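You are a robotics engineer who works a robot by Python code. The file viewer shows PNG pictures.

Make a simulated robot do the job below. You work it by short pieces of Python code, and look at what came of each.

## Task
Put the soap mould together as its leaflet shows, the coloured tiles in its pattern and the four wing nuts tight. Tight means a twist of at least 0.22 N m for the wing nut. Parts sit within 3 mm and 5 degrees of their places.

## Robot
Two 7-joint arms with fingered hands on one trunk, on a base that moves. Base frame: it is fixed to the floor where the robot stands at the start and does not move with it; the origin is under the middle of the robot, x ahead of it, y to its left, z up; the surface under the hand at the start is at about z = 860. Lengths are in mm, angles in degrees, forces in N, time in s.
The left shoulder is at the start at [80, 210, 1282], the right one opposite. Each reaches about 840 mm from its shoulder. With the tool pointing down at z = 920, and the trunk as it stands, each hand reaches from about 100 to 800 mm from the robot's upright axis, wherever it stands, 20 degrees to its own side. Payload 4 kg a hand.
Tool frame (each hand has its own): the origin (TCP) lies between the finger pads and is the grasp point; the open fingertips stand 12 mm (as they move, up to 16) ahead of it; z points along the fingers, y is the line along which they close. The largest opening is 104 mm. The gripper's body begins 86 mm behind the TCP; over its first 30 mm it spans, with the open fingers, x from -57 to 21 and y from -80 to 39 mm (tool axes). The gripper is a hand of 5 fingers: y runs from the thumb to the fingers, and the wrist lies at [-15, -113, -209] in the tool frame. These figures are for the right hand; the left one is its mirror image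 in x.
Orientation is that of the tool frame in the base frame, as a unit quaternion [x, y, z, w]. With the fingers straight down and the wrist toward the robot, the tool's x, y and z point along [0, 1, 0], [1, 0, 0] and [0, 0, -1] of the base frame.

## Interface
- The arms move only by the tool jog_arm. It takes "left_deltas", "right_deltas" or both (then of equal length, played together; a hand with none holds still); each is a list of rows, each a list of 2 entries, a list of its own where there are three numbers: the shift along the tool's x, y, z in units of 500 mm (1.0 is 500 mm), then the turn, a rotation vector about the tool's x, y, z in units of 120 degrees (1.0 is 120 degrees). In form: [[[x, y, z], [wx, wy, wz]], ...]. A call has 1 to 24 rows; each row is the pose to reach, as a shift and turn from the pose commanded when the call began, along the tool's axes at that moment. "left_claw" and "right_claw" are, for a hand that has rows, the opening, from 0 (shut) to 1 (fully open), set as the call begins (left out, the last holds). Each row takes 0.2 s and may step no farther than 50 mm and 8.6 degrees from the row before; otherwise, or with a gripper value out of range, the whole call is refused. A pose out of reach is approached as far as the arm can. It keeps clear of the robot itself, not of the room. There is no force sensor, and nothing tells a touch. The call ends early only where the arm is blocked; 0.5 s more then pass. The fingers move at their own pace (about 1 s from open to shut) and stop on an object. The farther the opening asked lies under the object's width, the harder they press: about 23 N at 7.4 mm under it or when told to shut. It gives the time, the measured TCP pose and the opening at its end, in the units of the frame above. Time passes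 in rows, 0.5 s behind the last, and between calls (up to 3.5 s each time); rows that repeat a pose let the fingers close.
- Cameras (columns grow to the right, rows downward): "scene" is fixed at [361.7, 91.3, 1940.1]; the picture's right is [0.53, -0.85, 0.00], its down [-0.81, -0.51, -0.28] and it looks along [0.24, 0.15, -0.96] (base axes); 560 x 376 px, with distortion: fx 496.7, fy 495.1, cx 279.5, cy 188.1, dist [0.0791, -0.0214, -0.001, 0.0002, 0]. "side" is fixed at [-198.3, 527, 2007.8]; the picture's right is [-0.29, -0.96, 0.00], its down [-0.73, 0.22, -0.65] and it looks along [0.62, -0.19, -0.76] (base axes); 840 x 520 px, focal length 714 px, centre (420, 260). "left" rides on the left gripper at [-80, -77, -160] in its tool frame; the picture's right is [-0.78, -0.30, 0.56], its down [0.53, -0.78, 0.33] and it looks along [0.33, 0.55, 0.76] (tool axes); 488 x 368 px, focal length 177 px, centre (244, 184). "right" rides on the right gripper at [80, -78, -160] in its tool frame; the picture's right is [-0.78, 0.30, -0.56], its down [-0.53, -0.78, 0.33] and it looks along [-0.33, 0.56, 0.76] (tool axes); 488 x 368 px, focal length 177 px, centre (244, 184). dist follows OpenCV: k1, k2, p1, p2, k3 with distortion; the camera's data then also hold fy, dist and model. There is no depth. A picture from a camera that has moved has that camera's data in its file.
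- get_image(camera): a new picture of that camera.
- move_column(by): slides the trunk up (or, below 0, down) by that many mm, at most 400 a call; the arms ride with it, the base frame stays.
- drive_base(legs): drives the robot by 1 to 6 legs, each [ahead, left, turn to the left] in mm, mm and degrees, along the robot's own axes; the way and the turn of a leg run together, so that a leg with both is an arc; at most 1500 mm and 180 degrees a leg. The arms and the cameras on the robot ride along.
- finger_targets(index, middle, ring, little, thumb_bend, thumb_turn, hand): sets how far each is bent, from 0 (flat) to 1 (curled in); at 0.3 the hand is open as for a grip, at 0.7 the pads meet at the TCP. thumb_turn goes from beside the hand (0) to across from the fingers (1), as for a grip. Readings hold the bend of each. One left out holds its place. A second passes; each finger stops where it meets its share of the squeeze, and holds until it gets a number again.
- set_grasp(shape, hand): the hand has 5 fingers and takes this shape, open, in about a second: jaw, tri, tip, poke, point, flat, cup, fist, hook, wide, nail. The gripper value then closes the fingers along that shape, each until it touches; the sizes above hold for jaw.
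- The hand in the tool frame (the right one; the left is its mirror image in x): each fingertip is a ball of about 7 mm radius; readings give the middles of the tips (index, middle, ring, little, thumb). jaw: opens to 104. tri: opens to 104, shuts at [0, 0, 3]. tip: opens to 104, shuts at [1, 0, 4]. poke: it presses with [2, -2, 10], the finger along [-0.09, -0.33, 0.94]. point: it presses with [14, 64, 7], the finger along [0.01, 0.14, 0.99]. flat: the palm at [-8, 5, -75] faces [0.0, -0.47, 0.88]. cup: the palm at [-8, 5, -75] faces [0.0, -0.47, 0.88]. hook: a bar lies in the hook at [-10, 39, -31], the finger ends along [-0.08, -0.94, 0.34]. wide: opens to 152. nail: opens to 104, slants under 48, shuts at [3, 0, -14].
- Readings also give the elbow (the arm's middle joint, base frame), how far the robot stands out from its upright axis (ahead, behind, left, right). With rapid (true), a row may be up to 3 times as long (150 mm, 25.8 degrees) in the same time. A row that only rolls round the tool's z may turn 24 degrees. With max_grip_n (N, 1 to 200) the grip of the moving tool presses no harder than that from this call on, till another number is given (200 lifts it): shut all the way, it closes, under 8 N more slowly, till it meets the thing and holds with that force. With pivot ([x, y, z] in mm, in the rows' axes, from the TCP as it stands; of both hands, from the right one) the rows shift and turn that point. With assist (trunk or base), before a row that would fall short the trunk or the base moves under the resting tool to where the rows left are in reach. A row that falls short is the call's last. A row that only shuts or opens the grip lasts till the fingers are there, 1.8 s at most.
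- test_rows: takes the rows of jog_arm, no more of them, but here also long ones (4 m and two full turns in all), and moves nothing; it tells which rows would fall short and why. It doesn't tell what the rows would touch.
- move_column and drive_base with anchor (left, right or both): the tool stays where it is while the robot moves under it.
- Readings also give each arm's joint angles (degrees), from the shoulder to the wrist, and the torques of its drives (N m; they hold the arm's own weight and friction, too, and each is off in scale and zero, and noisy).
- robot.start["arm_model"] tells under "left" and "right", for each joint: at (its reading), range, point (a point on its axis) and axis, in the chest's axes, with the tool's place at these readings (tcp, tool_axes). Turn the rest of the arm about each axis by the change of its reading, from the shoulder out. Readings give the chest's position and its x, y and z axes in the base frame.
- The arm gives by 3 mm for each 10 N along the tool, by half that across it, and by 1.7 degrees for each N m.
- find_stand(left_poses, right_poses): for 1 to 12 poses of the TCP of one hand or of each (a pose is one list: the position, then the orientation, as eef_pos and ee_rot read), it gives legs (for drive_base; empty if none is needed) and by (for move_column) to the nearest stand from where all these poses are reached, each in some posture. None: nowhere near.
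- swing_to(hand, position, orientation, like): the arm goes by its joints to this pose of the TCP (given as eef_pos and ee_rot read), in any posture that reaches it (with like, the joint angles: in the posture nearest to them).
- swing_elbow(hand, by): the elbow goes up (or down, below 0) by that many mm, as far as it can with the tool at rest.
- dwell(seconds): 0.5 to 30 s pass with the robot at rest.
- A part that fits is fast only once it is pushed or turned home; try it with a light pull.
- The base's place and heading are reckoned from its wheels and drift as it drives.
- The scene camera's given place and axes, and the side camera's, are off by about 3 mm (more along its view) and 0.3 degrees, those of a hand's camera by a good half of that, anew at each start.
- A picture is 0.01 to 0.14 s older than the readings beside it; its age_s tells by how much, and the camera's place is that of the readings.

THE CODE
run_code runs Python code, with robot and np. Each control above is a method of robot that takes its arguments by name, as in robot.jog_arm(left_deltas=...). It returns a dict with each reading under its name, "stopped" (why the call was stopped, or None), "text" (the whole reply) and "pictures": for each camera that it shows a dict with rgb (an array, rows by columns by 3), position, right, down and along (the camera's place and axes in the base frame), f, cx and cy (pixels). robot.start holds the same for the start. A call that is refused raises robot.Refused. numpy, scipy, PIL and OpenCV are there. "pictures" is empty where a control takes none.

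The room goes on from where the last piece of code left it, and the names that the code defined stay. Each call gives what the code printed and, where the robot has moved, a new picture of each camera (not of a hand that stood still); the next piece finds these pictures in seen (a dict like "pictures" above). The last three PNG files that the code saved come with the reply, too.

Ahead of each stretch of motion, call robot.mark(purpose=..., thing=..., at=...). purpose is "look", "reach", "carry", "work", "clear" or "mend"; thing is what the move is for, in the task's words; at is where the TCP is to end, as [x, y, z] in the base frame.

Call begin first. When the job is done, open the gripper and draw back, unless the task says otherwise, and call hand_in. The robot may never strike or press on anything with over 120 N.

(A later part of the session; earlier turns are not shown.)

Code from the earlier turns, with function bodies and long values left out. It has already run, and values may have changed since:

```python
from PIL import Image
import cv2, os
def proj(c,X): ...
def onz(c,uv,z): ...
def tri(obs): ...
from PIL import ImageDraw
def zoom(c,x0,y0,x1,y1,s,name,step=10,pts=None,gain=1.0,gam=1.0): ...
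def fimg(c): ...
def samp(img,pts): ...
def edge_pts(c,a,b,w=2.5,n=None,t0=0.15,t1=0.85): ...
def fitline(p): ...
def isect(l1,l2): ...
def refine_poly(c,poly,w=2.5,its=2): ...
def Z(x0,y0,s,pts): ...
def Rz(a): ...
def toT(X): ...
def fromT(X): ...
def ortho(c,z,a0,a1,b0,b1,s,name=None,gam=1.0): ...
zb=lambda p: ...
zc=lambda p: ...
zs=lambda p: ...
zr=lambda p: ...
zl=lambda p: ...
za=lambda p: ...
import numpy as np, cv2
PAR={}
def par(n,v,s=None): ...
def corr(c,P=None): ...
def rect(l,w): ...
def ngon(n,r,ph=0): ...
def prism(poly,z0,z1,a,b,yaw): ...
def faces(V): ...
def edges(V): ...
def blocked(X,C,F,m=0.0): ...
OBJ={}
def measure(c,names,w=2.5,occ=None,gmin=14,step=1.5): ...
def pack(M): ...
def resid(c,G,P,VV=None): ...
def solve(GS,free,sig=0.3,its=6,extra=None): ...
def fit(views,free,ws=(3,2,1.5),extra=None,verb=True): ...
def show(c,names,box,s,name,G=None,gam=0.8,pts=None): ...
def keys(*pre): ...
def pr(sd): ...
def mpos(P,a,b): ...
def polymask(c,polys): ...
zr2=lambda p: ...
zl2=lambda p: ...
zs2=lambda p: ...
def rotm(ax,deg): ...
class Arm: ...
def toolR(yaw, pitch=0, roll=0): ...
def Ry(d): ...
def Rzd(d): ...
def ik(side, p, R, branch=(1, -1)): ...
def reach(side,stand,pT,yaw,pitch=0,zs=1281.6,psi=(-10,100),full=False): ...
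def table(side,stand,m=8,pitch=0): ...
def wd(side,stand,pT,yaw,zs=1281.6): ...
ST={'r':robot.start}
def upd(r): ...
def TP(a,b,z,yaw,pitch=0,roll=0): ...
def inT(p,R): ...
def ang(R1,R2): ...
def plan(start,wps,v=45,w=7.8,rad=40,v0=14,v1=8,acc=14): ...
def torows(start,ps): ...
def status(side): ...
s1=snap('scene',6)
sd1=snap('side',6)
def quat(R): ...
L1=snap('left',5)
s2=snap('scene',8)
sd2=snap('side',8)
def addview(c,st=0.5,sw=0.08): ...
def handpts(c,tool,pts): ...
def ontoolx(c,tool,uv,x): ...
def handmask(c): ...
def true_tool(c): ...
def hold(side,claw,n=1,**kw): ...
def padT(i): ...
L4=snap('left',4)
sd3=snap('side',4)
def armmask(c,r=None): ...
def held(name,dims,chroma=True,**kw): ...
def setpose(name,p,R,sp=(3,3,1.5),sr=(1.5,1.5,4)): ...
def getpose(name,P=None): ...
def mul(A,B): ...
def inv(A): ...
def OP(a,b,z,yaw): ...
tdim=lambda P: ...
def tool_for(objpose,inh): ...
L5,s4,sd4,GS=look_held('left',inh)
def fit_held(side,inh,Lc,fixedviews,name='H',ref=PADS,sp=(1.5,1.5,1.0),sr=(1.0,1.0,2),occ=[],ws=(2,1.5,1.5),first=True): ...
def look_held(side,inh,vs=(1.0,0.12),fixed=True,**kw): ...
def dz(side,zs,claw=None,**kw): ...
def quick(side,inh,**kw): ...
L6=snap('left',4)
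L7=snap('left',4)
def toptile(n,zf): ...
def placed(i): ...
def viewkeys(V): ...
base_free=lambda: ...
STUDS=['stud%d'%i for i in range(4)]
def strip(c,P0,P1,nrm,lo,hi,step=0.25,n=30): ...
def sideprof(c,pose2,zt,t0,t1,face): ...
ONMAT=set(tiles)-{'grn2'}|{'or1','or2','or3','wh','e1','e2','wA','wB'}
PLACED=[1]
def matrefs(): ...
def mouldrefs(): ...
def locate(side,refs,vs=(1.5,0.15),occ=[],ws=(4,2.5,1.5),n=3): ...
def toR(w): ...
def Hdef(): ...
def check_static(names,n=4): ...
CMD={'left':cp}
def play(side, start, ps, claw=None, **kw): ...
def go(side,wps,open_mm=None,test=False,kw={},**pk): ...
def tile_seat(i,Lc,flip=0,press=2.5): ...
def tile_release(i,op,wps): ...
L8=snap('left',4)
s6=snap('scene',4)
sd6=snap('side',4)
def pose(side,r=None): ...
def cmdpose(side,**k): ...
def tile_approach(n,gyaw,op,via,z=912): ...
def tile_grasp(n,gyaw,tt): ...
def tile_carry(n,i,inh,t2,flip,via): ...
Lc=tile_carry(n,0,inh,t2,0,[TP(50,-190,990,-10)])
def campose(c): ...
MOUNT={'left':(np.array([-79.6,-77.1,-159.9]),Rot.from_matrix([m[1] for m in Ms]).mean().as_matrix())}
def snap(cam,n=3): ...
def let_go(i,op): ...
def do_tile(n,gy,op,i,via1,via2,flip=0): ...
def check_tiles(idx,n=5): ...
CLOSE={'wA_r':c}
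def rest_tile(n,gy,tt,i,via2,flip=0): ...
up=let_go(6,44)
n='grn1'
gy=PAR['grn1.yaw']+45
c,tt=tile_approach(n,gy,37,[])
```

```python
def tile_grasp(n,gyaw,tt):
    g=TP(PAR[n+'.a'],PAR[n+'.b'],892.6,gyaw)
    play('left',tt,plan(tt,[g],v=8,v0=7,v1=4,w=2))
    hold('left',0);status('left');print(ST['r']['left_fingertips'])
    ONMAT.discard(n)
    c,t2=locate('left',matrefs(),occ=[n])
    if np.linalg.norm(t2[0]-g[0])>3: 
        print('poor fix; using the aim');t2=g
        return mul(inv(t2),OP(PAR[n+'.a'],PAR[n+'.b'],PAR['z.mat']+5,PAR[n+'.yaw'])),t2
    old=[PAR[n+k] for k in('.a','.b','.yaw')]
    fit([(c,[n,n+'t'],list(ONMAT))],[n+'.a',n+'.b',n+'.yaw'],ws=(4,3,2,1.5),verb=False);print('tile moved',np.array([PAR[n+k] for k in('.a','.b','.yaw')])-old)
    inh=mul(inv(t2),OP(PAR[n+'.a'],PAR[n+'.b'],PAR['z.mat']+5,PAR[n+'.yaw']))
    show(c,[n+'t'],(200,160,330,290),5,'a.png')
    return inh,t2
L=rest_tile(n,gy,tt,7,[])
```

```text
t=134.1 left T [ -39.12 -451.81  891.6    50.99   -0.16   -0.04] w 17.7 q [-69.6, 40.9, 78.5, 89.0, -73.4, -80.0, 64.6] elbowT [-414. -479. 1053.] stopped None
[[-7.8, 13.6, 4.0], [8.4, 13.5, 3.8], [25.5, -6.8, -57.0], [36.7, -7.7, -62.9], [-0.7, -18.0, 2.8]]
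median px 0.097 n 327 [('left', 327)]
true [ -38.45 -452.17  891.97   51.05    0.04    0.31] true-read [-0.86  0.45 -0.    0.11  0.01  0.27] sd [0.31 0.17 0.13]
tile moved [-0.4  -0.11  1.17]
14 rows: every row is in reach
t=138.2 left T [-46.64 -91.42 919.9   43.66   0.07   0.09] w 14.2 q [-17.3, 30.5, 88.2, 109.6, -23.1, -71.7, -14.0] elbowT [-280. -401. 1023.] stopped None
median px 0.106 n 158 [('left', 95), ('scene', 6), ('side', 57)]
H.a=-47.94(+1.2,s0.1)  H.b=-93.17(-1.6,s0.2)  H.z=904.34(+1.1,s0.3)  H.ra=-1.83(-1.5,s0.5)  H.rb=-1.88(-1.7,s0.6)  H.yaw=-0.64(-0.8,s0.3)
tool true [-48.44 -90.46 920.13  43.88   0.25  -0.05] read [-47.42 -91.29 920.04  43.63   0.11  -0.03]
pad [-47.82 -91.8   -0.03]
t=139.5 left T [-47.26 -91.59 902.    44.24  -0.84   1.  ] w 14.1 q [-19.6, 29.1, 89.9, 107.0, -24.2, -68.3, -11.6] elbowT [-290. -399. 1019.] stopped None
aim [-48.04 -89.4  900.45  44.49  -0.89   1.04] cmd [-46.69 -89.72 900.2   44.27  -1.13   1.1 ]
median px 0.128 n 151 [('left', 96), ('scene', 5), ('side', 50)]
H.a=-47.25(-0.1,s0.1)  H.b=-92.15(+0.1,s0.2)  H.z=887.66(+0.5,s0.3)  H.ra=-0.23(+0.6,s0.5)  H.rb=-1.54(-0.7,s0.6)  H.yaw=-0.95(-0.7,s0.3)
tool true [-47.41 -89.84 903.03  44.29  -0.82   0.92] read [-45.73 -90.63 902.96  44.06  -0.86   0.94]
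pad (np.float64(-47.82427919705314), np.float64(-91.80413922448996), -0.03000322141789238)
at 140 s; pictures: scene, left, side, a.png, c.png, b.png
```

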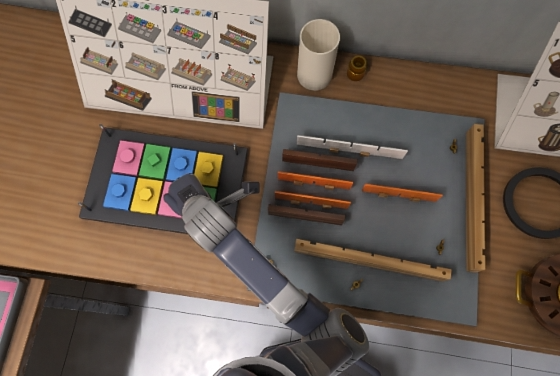

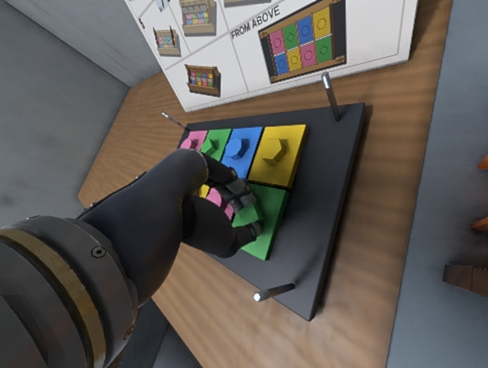

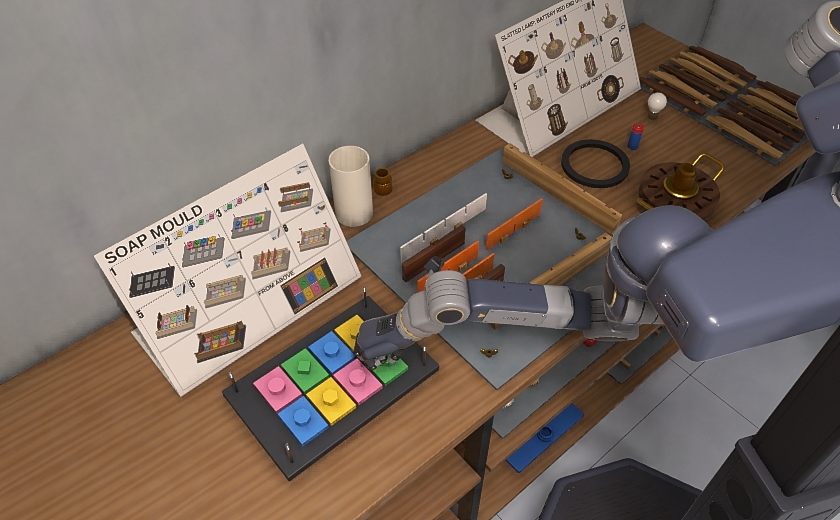

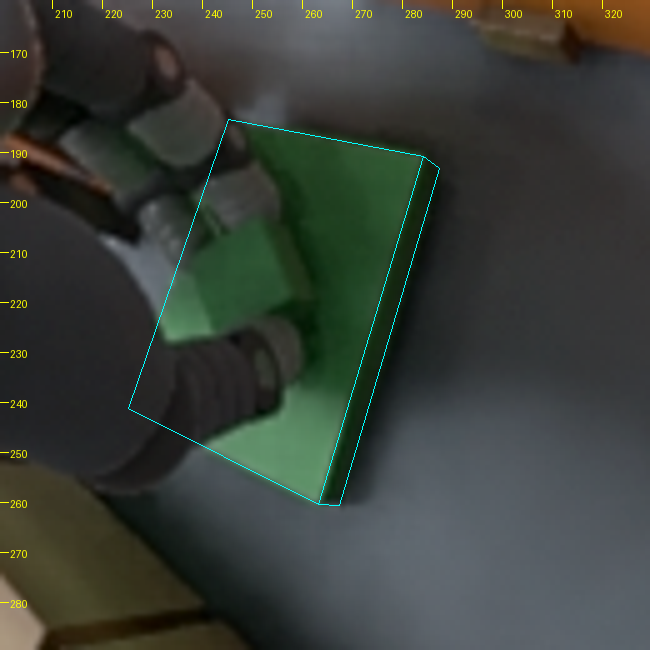

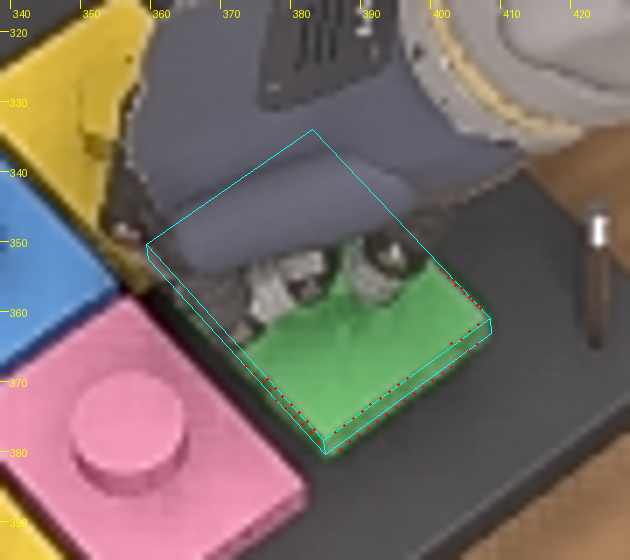

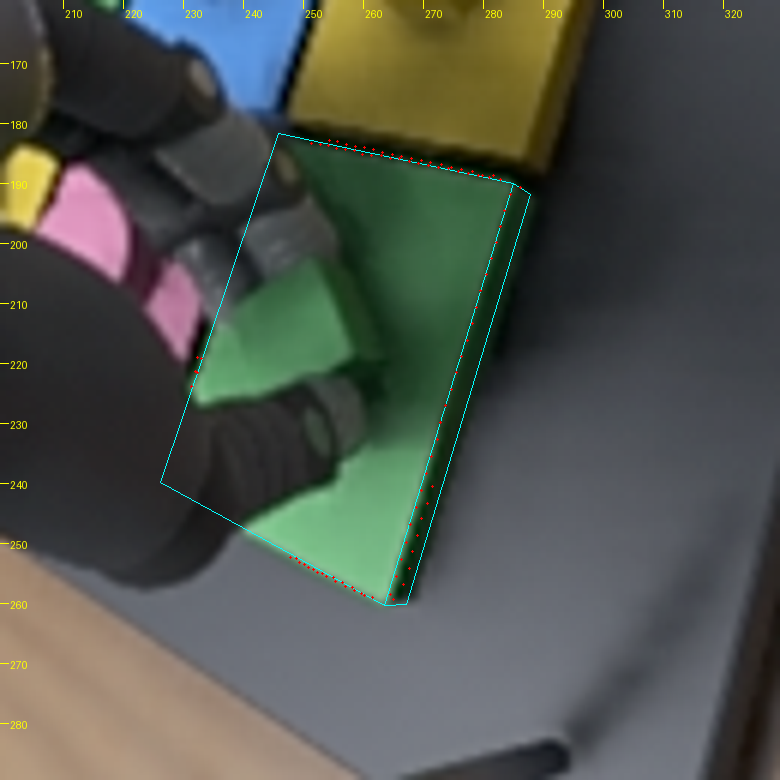

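```python
def orthoO(c,org,yaw,z,x0,x1,y0,y1,s,gam=0.7,grid=5):
    # picture of the plane z in an object's frame: x to the right, y up
    X=np.arange(x0,x1,1/s);Y=np.arange(y1,y0,-1/s);g=np.stack([*np.meshgrid(X,Y),np.zeros((len(Y),len(X)))],-1).reshape(-1,3)
    W=fromT(g@Rz(np.radians(yaw)).T+[org[0],org[1],z]);uv=proj(corr(c),W).reshape(len(Y),len(X),2).astype(np.float32)
    im=cv2.remap(fimg(c).astype(np.float32),uv[...,0],uv[...,1],cv2.INTER_CUBIC)
    im=Image.fromarray((255*np.clip(im/255,0,1)**gam).astype(np.uint8));d=ImageDraw.Draw(im)
    for x in range(int(np.ceil(x0/grid))*grid,int(x1),grid):
        u=(x-x0)*s;d.line([u,0,u,6],fill=(0,255,255))
        if x%(2*grid)==0:d.text((u-8,7),str(x),fill=(0,255,255))
    for y in range(int(np.ceil(y0/grid))*grid,int(y1),grid):
        v=(y1-y)*s;d.line([0,v,6,v],fill=(0,255,255));d.text((8,v-5),str(y),fill=(0,255,255))
    return im
def vstack(ims,name):
    W=max(i.width for i in ims);H=sum(i.height for i in ims);o=Image.new('RGB',(W,H));y=0
    for i in ims:o.paste(i,(0,y));y+=i.height
    o.save(name)
def hstack(ims,name=None):
    W=sum(i.width for i in ims);H=max(i.height for i in ims);o=Image.new('RGB',(W,H));x=0
    for i in ims:o.paste(i,(x,0));x+=i.width
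    if name:o.save(name)
    return o
zt=PAR['z.mat']+PAR['wall.h'];print(zt,PAR['wall.t'],PAR['wall.l'])
oA=(PAR['wA.a'],PAR['wA.b']);oB=(PAR['wB.a'],PAR['wB.b'])
vstack([orthoO(CLOSE['wA_r'],oA,PAR['wA.yaw'],zt,-170,-45,-18,18,11),orthoO(CLOSE['wA_r'],oA,PAR['wA.yaw'],zt,-45,80,-18,18,11),orthoO(CLOSE['yel2'],oB,PAR['wB.yaw'],zt,-170,-45,-18,18,11)],'a.png')
vstack([orthoO(s1,oA,PAR['wA.yaw'],zt,-170,170,-18,18,4,grid=10),orthoO(s1,oB,PAR['wB.yaw'],zt,-170,170,-18,18,4,grid=10),orthoO(sd1,oB,PAR['wB.yaw'],zt,-170,170,-18,18,4,grid=10),orthoO(sd3,oA,PAR['wA.yaw'],zt,-170,170,-18,18,4,grid=10)],'b.png')
ims=[]
for c_,(sa,sb) in [(L7,(-1,-1)),(L8,(-1,-1)),(L,(-1,-1)),(L7,(1,-1)),(L,(1,-1)),(L8,(-1,1))]:
    a,b,y=mpos(PAR,sa*88.5,sb*146);ims.append(orthoO(c_,(a,b),-90,941,-10,10,-10,10,12))
hstack(ims,'c.png')
```

```text
918.7893775693422 19.212446751249853 318.9199169787321
at 140 s; pictures: a.png, b.png, c.png
```

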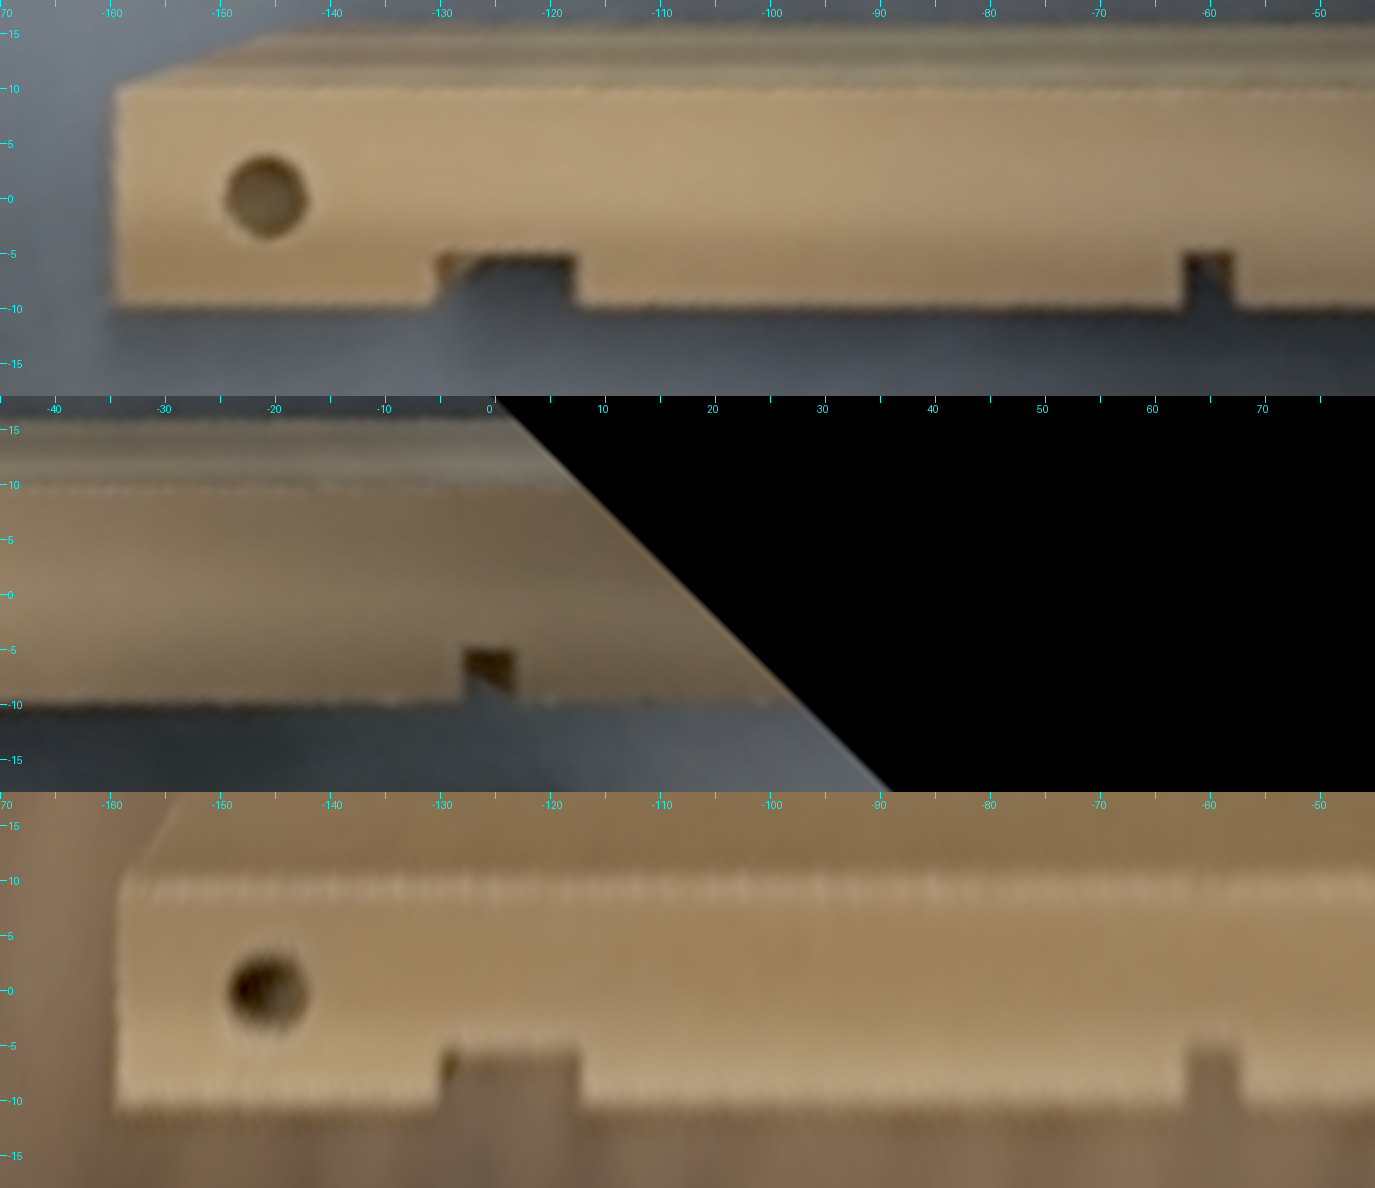

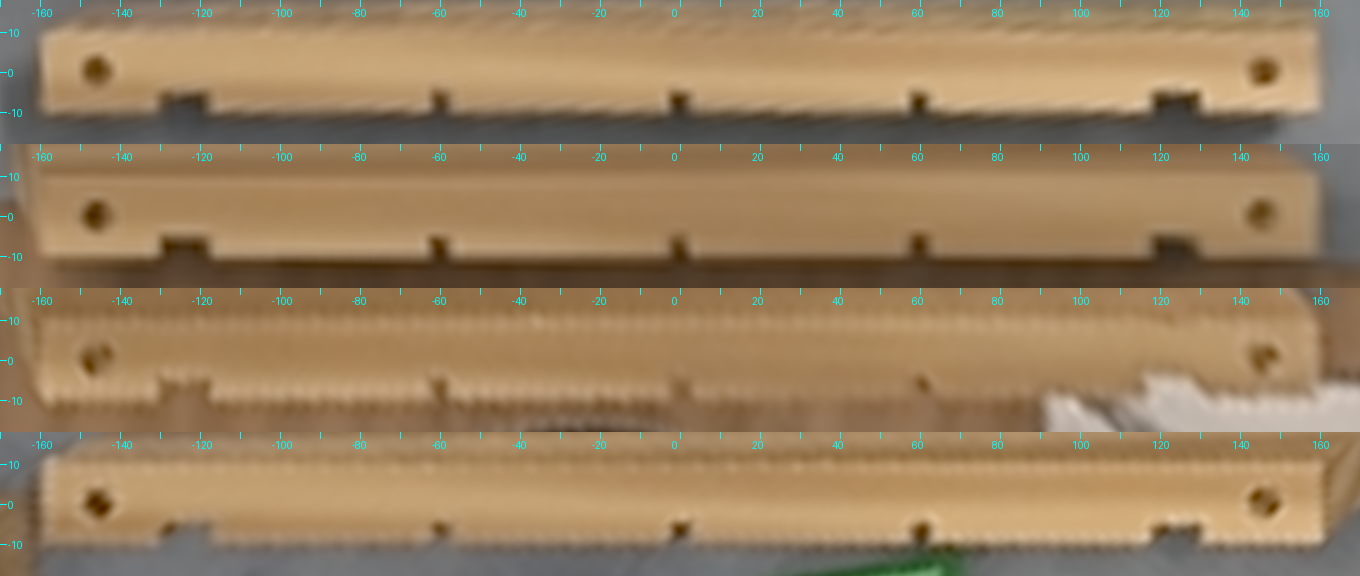

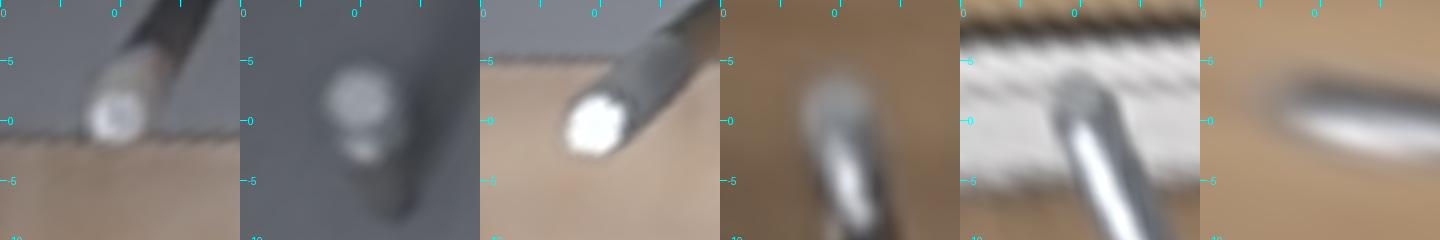

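```python
L_g=L
par('sm.a',PAR['m.a']);par('sm.b',PAR['m.b']);par('sm.yaw',0,0.2);par('stud.a',88);par('stud.b',145.7,0.3);par('stud.top',942);par('stud.r',2.9);par('stud.z0',881,0.01)
def spos(P,sa,sb):
    v=Rz(np.radians(P['sm.yaw']))@[sa*P['stud.a'],sb*P['stud.b'],0];return P['sm.a']+v[0],P['sm.b']+v[1]
for i,(sa,sb) in enumerate([(1,1),(1,-1),(-1,1),(-1,-1)]):
    OBJ['stud%d'%i]=dict(f=lambda P,sa=sa,sb=sb:prism(ngon(12,P['stud.r']),P['stud.z0'],P['stud.top'],*spos(P,sa,sb),0),solid=False,nobottom=True,gmin=8,mg=0.3,wmax=30)
SV=[(x,STUDS) for x in [L4,L5,L6,L7,L8,L1,Lc,L_g,sd2,s2,s6,sd6]]
for x in [L5]: x['tool']=mul(campose(x),inv(MOUNT['left']))
sd,GS=fit(SV,keys('sm.','stud.'),ws=(1.5,1.2,1.2));pr(sd);print(PAR['m.a'],PAR['m.b'])
ims=[]
for k,(c_,i) in enumerate([(L7,3),(L8,3),(L_g,3),(L7,1),(L_g,1),(L8,2),(Lc,2),(L4,2)]):
    V=OBJ['stud%d'%i]['f'](PAR);u=proj(corr(c_),V);x0,y0=u.min(0)-5;x1,y1=u.max(0)+5
    show(c_,['stud%d'%i],(x0,y0,x1,y1),9,'t.png',GS[[v[0] is c_ for v in SV].index(True)][1],gam=0.6);ims.append(Image.open('t.png').copy())
os.remove('t.png');vstack([hstack(ims[:5]),hstack(ims[5:])],'a.png')
def test_path(side,wps):
    r=robot.test_rows(**{side+'_deltas':torows(CMD[side],wps)});print(r['text'].split('\n'+side+' fingertips')[0])
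yA=PAR['wA.yaw']-90
test_path('left',[TP(-47,-90,960,44),TP(-40,-250,975,20),TP(-100,-467,975,yA),TP(-117,-467,907,yA),TP(-117,-467,975,yA),TP(-40,-400,995,0),TP(-30,-200,995,0),TP(-96,-2,995,0),TP(-96,-2,916,0)])
```

```text
median px 0.162 n 634 [('left', 11), ('left', 0), ('left', 0), ('left', 58), ('left', 83), ('left', 46), ('left', 54), ('left', 148), ('side', 88), ('scene', 52), ('scene', 50), ('side', 44)]
stud.a=87.82(0.06)  stud.b=146.17(0.04)  stud.top=942.94(0.14)  stud.r=2.57(0.03)  sm.a=-7.52(0.05)  sm.b=-2.32(0.05)  sm.yaw=-0.11(0.01)  stud.z0=881.00(0.01)
-7.777155733502858 -1.825097763185422
every row is in reach
at 140 s; pictures: scene, side, a.png
```

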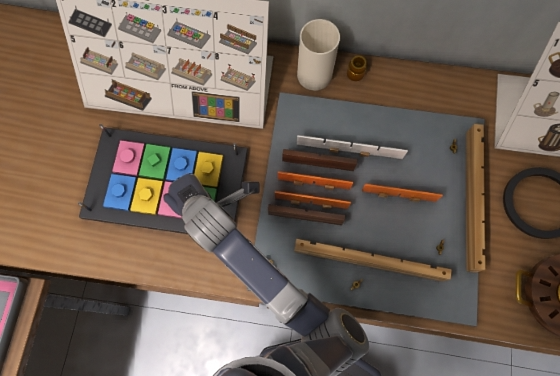

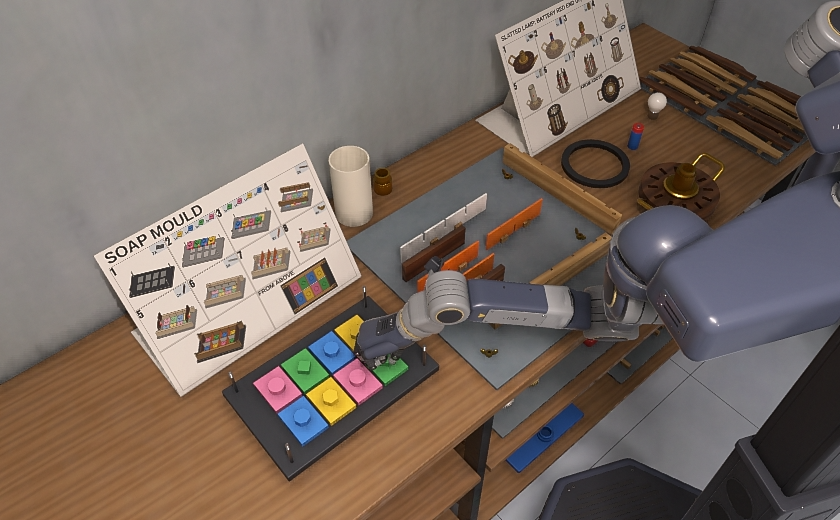

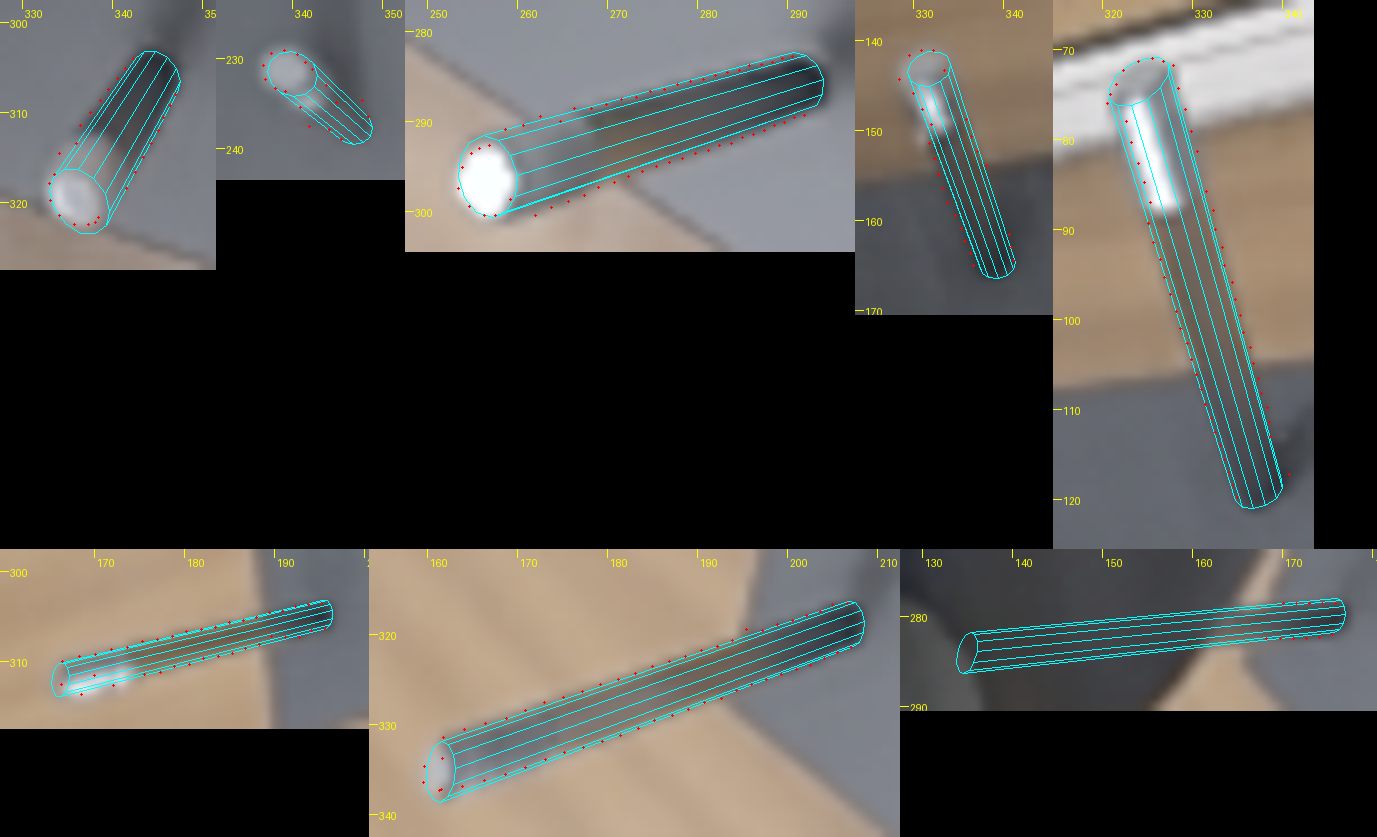

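```python
up=let_go(7,40)
n='wA';yA=PAR['wA.yaw']-90;a,b=PAR['wA.a'],PAR['wA.b']
robot.mark(purpose='reach',thing='long wall',at=list(fromT([a,b,907])))
wps=[(up[0]-[0,0,8],up[1]),TP(-40,-250,978,20),TP(a+15,b,975,yA),TP(a,b,935,yA)]
r=go('left',wps,test=True);assert 'every row' in r['text']
go('left',wps,open_mm=40,v0=10,rad=30)
c,tt=locate('left',matrefs()+mouldrefs());CLOSE['wA']=c;print(a,b,yA)
show(c,['wA'],(100,0,488,368),3,'a.png',c['G'])
s,d=check_tiles(range(8));zoom(d,240,290,430,450,7,'b.png',gam=0.7)
```

```text
14 rows: every row is in reach
t=144.9 left T [-118.6  -468.07  933.8    -2.82    0.19    0.12] w 40.0 q [-104.4, 37.0, 104.6, 121.1, -40.7, -69.4, 5.1] elbowT [-512. -418. 1047.] stopped None
median px 0.103 n 322 [('left', 322)]
true [-117.4  -465.93  934.5    -2.76    0.18    0.21] true-read [-0.08  1.    0.46  0.08  0.19  0.02] sd [0.35 0.18 0.14]
-117.11046034437966 -467.390249378483 -2.789801063698434
median px 0.087 n 1935 [('scene', 931), ('side', 1004)]
T0 [ -0.39  -0.78   0.05 883.03] [0.19 0.1  0.25 0.33]
T1 [ -0.12   0.01  -0.13 882.99] [0.2  0.12 0.27 0.35]
T2 [ -0.01  -0.2    0.53 882.67] [0.21 0.12 0.28 0.35]
T3 [ -0.43   0.52   0.07 882.72] [0.21 0.12 0.28 0.35]
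T4 [ -0.37  -0.39  -0.04 882.7 ] [0.16 0.1  0.23 0.31]
T5 [ -0.84   0.53   0.02 883.38] [0.16 0.11 0.24 0.32]
T6 [  0.29   0.01   0.13 882.73] [0.17 0.12 0.27 0.34]
T7 [  0.62   0.52   0.1  882.96] [0.18 0.12 0.27 0.34]
at 145 s; pictures: scene, left, side, a.png, b.png
```

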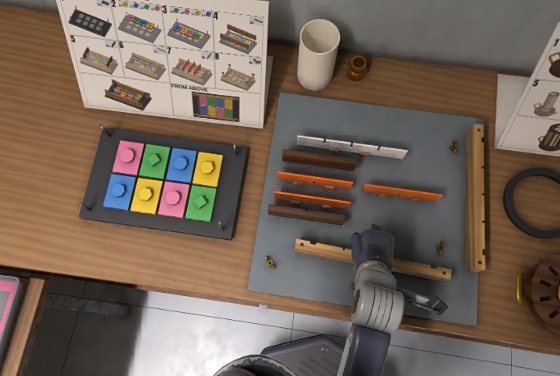

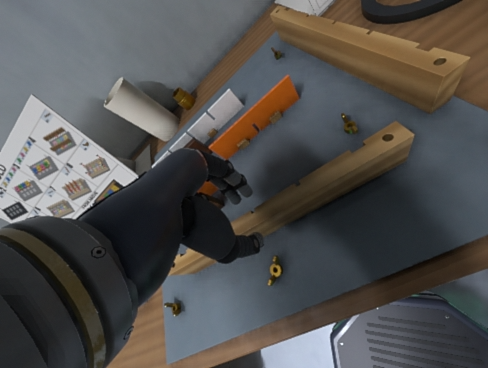

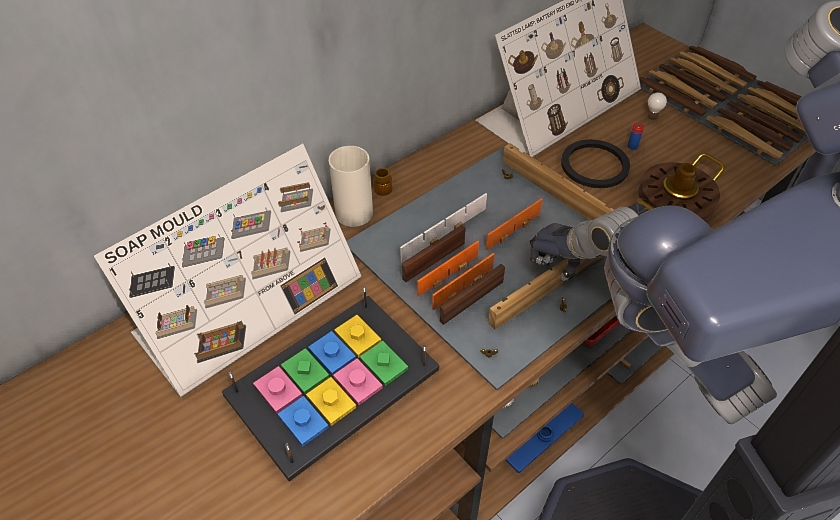

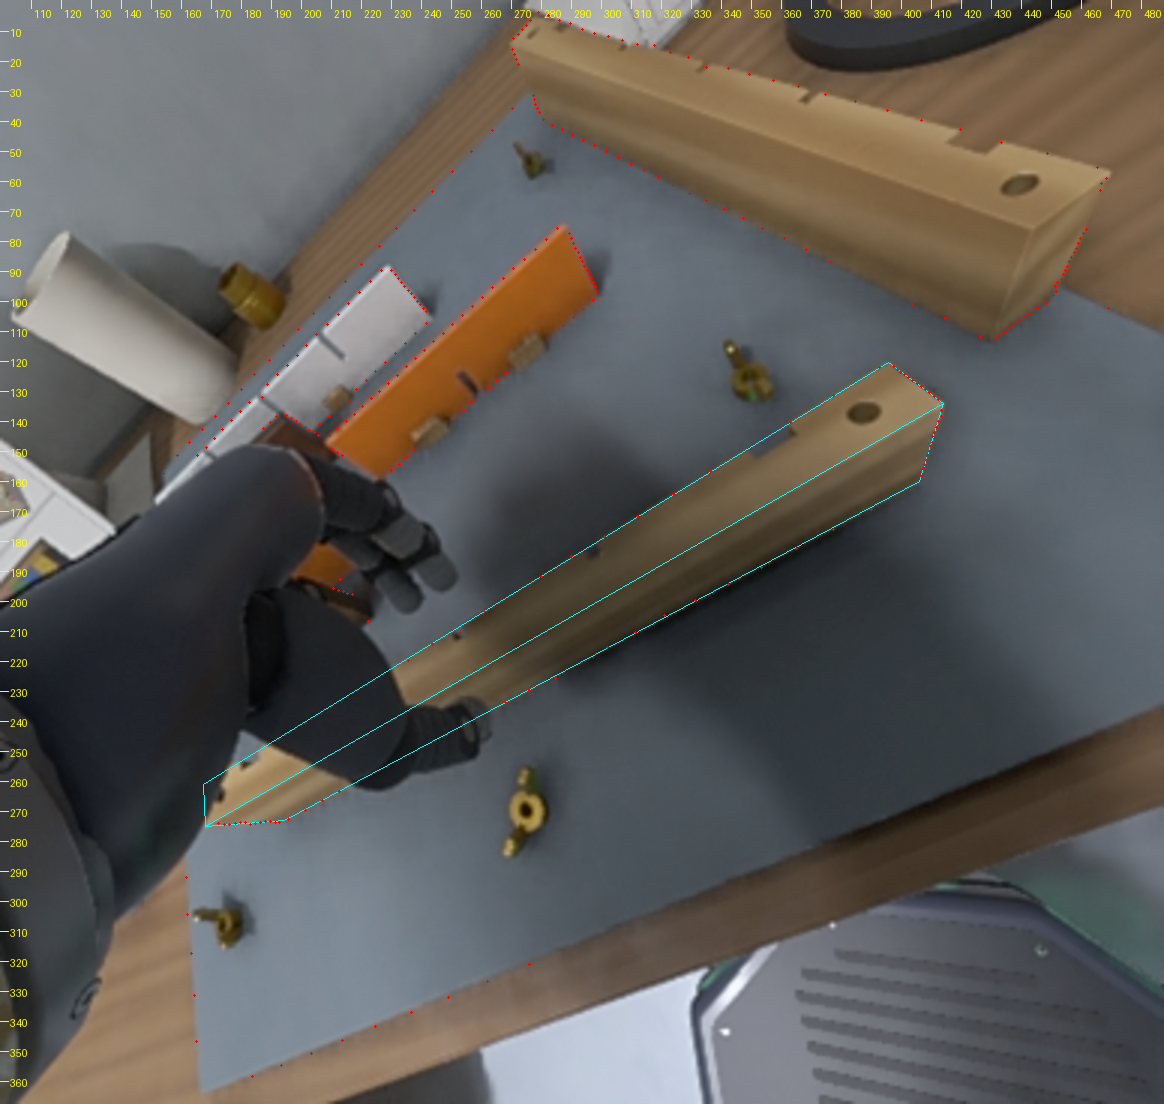

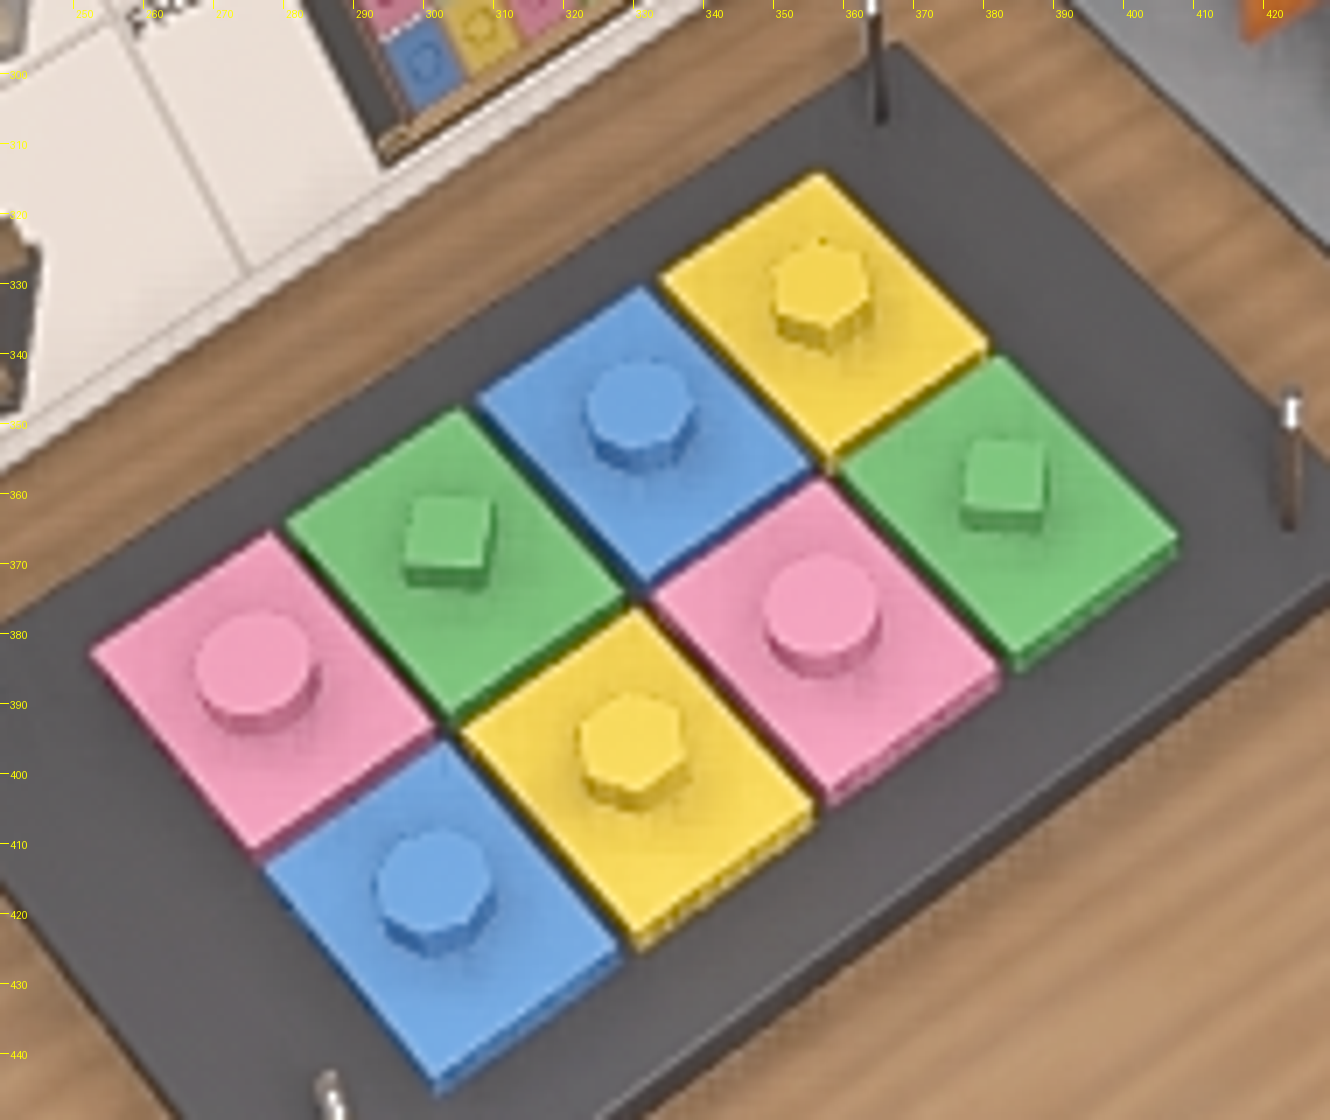

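```python
g=TP(a,b,907,yA)
play('left',tt,plan(tt,[g],v=9,v0=7,v1=4,w=2))
hold('left',0);status('left');print(ST['r']['left_fingertips'])
ONMAT.discard('wA')
c2,t2=locate('left',matrefs(),occ=['wA'])
PAR['wall.t']=20;PAR['wall.l']=319;PAR['wall.h']=48.4
wdim=lambda P:(P['wall.l'],P['wall.t'],P['wall.h'])
held('W',wdim,chroma=False,mode='all',gmin=9,wmax=30)
setpose('W',*OP(a,b,PAR['z.mat']+24.3,PAR['wA.yaw']),sp=(2,2,0.5),sr=(1,0.3,2))
s=snap('scene',4);d=snap('side',4);armmask(s);armmask(d)
sd,GS=fit([(x,['W'],['W']+list(ONMAT)) for x in(c2,s,d)],keys('W.'),ws=(4,2.5,1.5,1.5));pr(sd)
inh=mul(inv(t2),getpose('W'));print(inh[0])
show(c2,['W'],(140,80,440,300),4,'a.png',GS[0][1]);show(s,['W'],(280,225,465,295),7,'b.png',GS[1][1])
SA,SB=-7.6,-2.1
w=tool_for(OP(SA-88,SB,943+24+8,90-0.07),inh);q=inT(*w);print(q)
p=inT(*CMD['left'])
wps=[TP(p[0],p[1],985,p[3]),TP(-50,-380,1000,0),TP(-50,-150,1003,0),TP(q[0],q[1],1003,q[3]),w]
go('left',wps,test=True,v=35)
```

```text
t=147.9 left T [-116.21 -469.1   907.9    -2.82   -0.19   -0.12] w 11.9 q [-103.5, 43.1, 111.5, 117.6, -39.8, -59.8, 0.7] elbowT [-524. -443. 1065.] stopped None
[[-8.8, 13.8, 5.3], [9.1, 13.1, 2.8], [24.3, -5.8, -59.8], [35.1, -7.9, -65.9], [0.6, -15.2, 3.0]]
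median px 0.093 n 249 [('left', 249)]
true [-117.31 -468.26  907.49   -2.6    -0.01   -0.21] true-read [-1.41 -0.86 -0.04  0.15  0.2  -0.07] sd [0.43 0.29 0.17]
median px 0.076 n 177 [('left', 72), ('scene', 55), ('side', 50)]
W.a=-118.31(0.14)  W.b=-467.30(0.18)  W.z=894.45(0.33)  W.ra=-0.35(0.09)  W.rb=-0.09(0.18)  W.yaw=87.17(0.04)
[ 0.96 -1.04 13.04]
[-94.53  -3.09 988.04   0.16  -0.1    0.14]
19 rows: every row is in reach
at 148 s; pictures: scene, left, side, a.png, b.png
```

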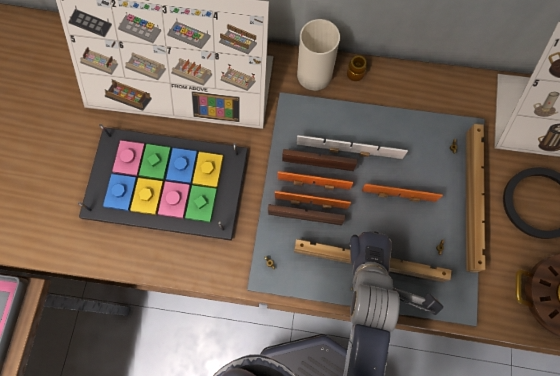

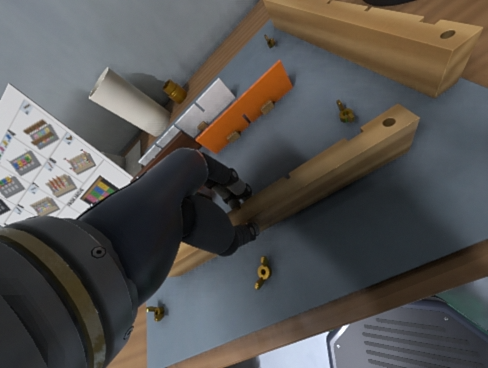

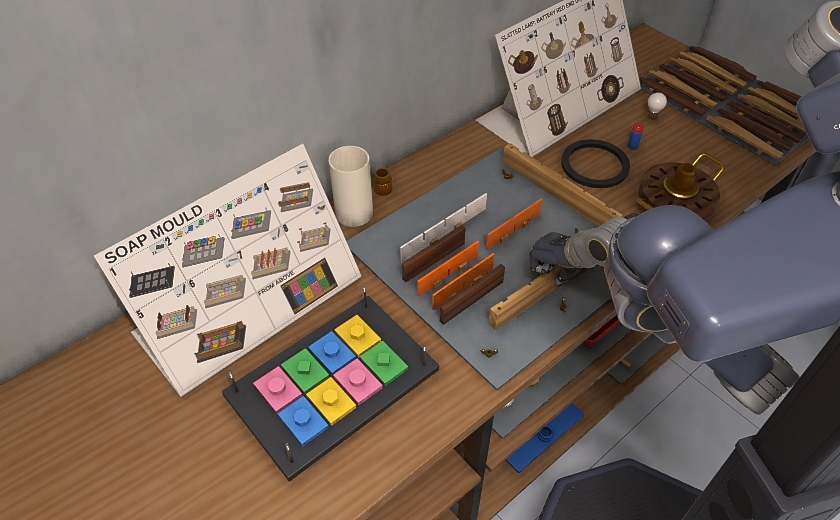

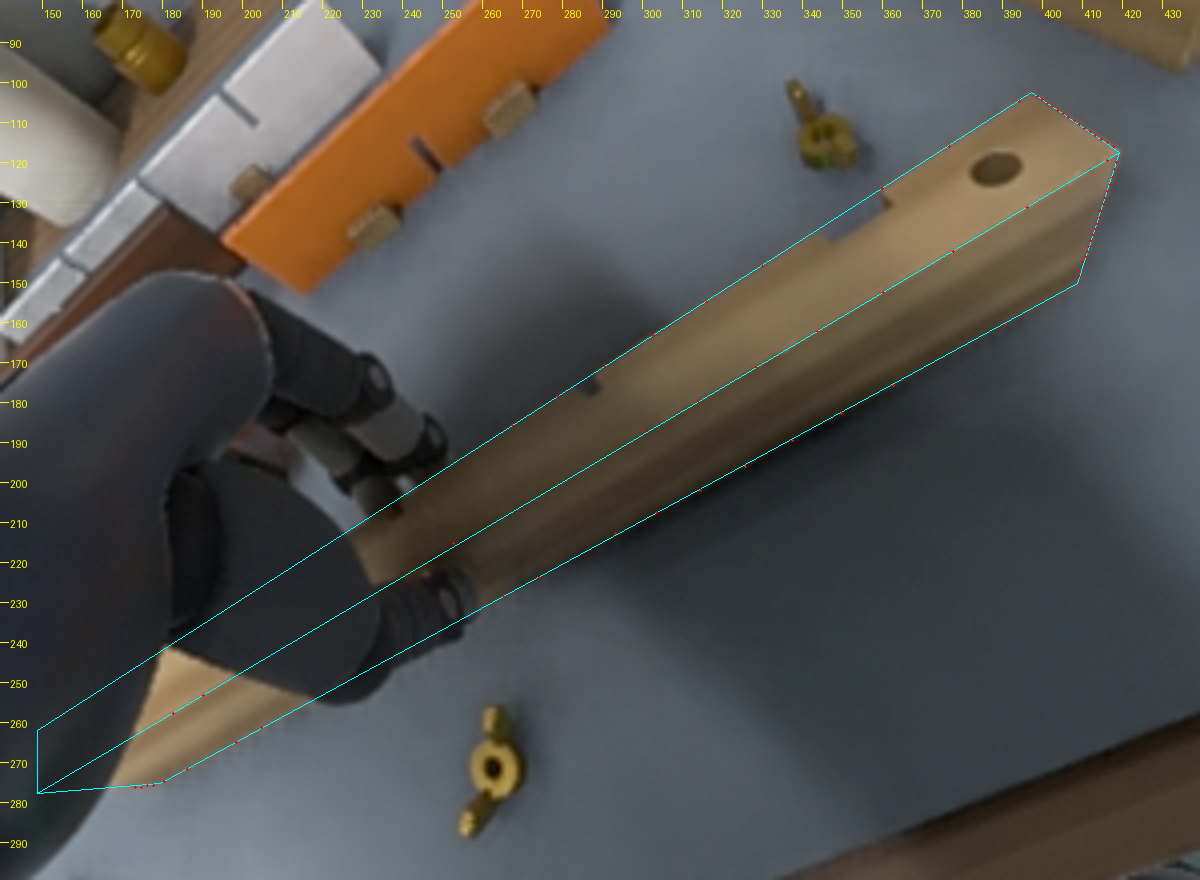

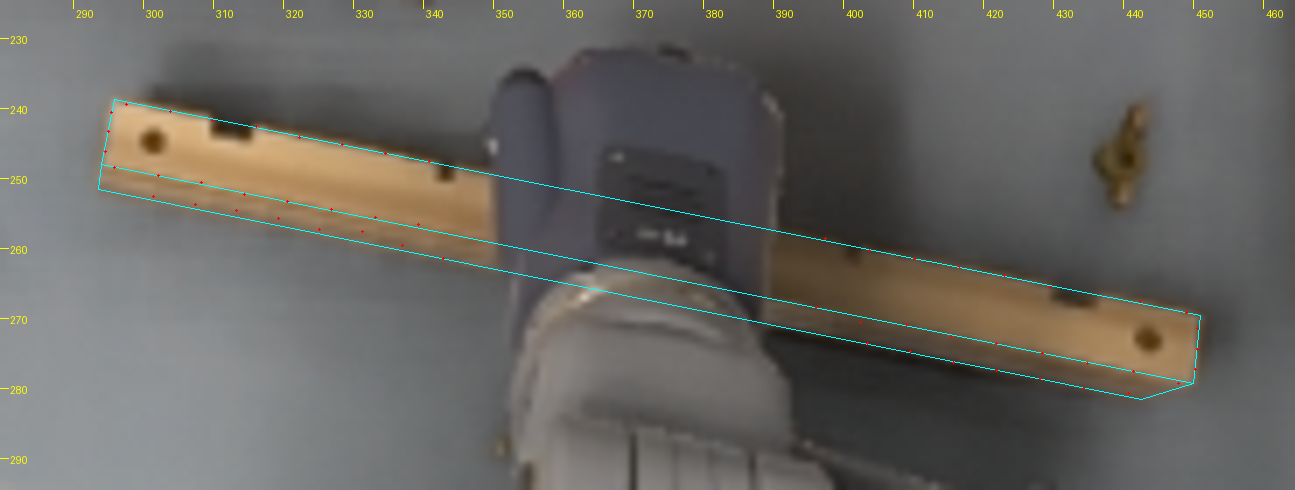

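```python
robot.mark(purpose='carry',thing='long wall',at=list(fromT([SA-88,SB,918])))
wps[-1]=(w[0]+[0,0,3],w[1])
go('left',wps,v=35,v0=6,acc=9,v1=5,rad=30);print(ST['r']['left_fingertips'])
def mouldrefs(): return ['base']+['T%d'%i for i in PLACED]+['T%dt'%i for i in PLACED]+STUDS+EXTRA
EXTRA=[]
Lc,s,d,GS=look_held('left',inh,name='W',ref=mouldrefs(),vs=(1.5,0.15),sp=(2,2,2),sr=(2,2,2),ws=(5,3,2,1.5))
show(Lc,['W']+STUDS,(100,60,488,368),3.5,'a.png',GS[0][1]);show(s,['W']+STUDS,(50,170,250,250),7,'b.png',GS[1][1]);show(d,['W']+STUDS,(250,300,460,480),6,'c.png',GS[2][1])
```

```text
t=153.1 left T [-94.87  -2.95 992.     0.17   0.19   0.13] w 11.6 q [34.3, 51.5, 73.4, 100.5, -13.0, -110.3, -84.5] elbowT [-152. -261. 1092.] stopped None
[[-9.2, 12.1, 5.4], [9.1, 13.1, 2.8], [25.4, -4.5, -66.1], [37.2, -5.6, -70.3], [0.6, -15.2, 3.0]]
median px 0.104 n 141 [('left', 67), ('scene', 18), ('side', 56)]
W.a=-97.55(-0.1,s0.1)  W.b=-0.69(+0.0,s0.1)  W.z=977.98(-0.4,s0.3)  W.ra=1.39(+1.4,s0.1)  W.rb=0.36(+0.8,s0.3)  W.yaw=88.78(-1.1,s0.1)
tool true [-96.53  -1.73 991.45   0.07   0.37   0.11] read [-95.29  -1.95 990.84   0.13   0.15   0.1 ]
at 153 s; pictures: scene, left, side, a.png, b.png, c.png
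```

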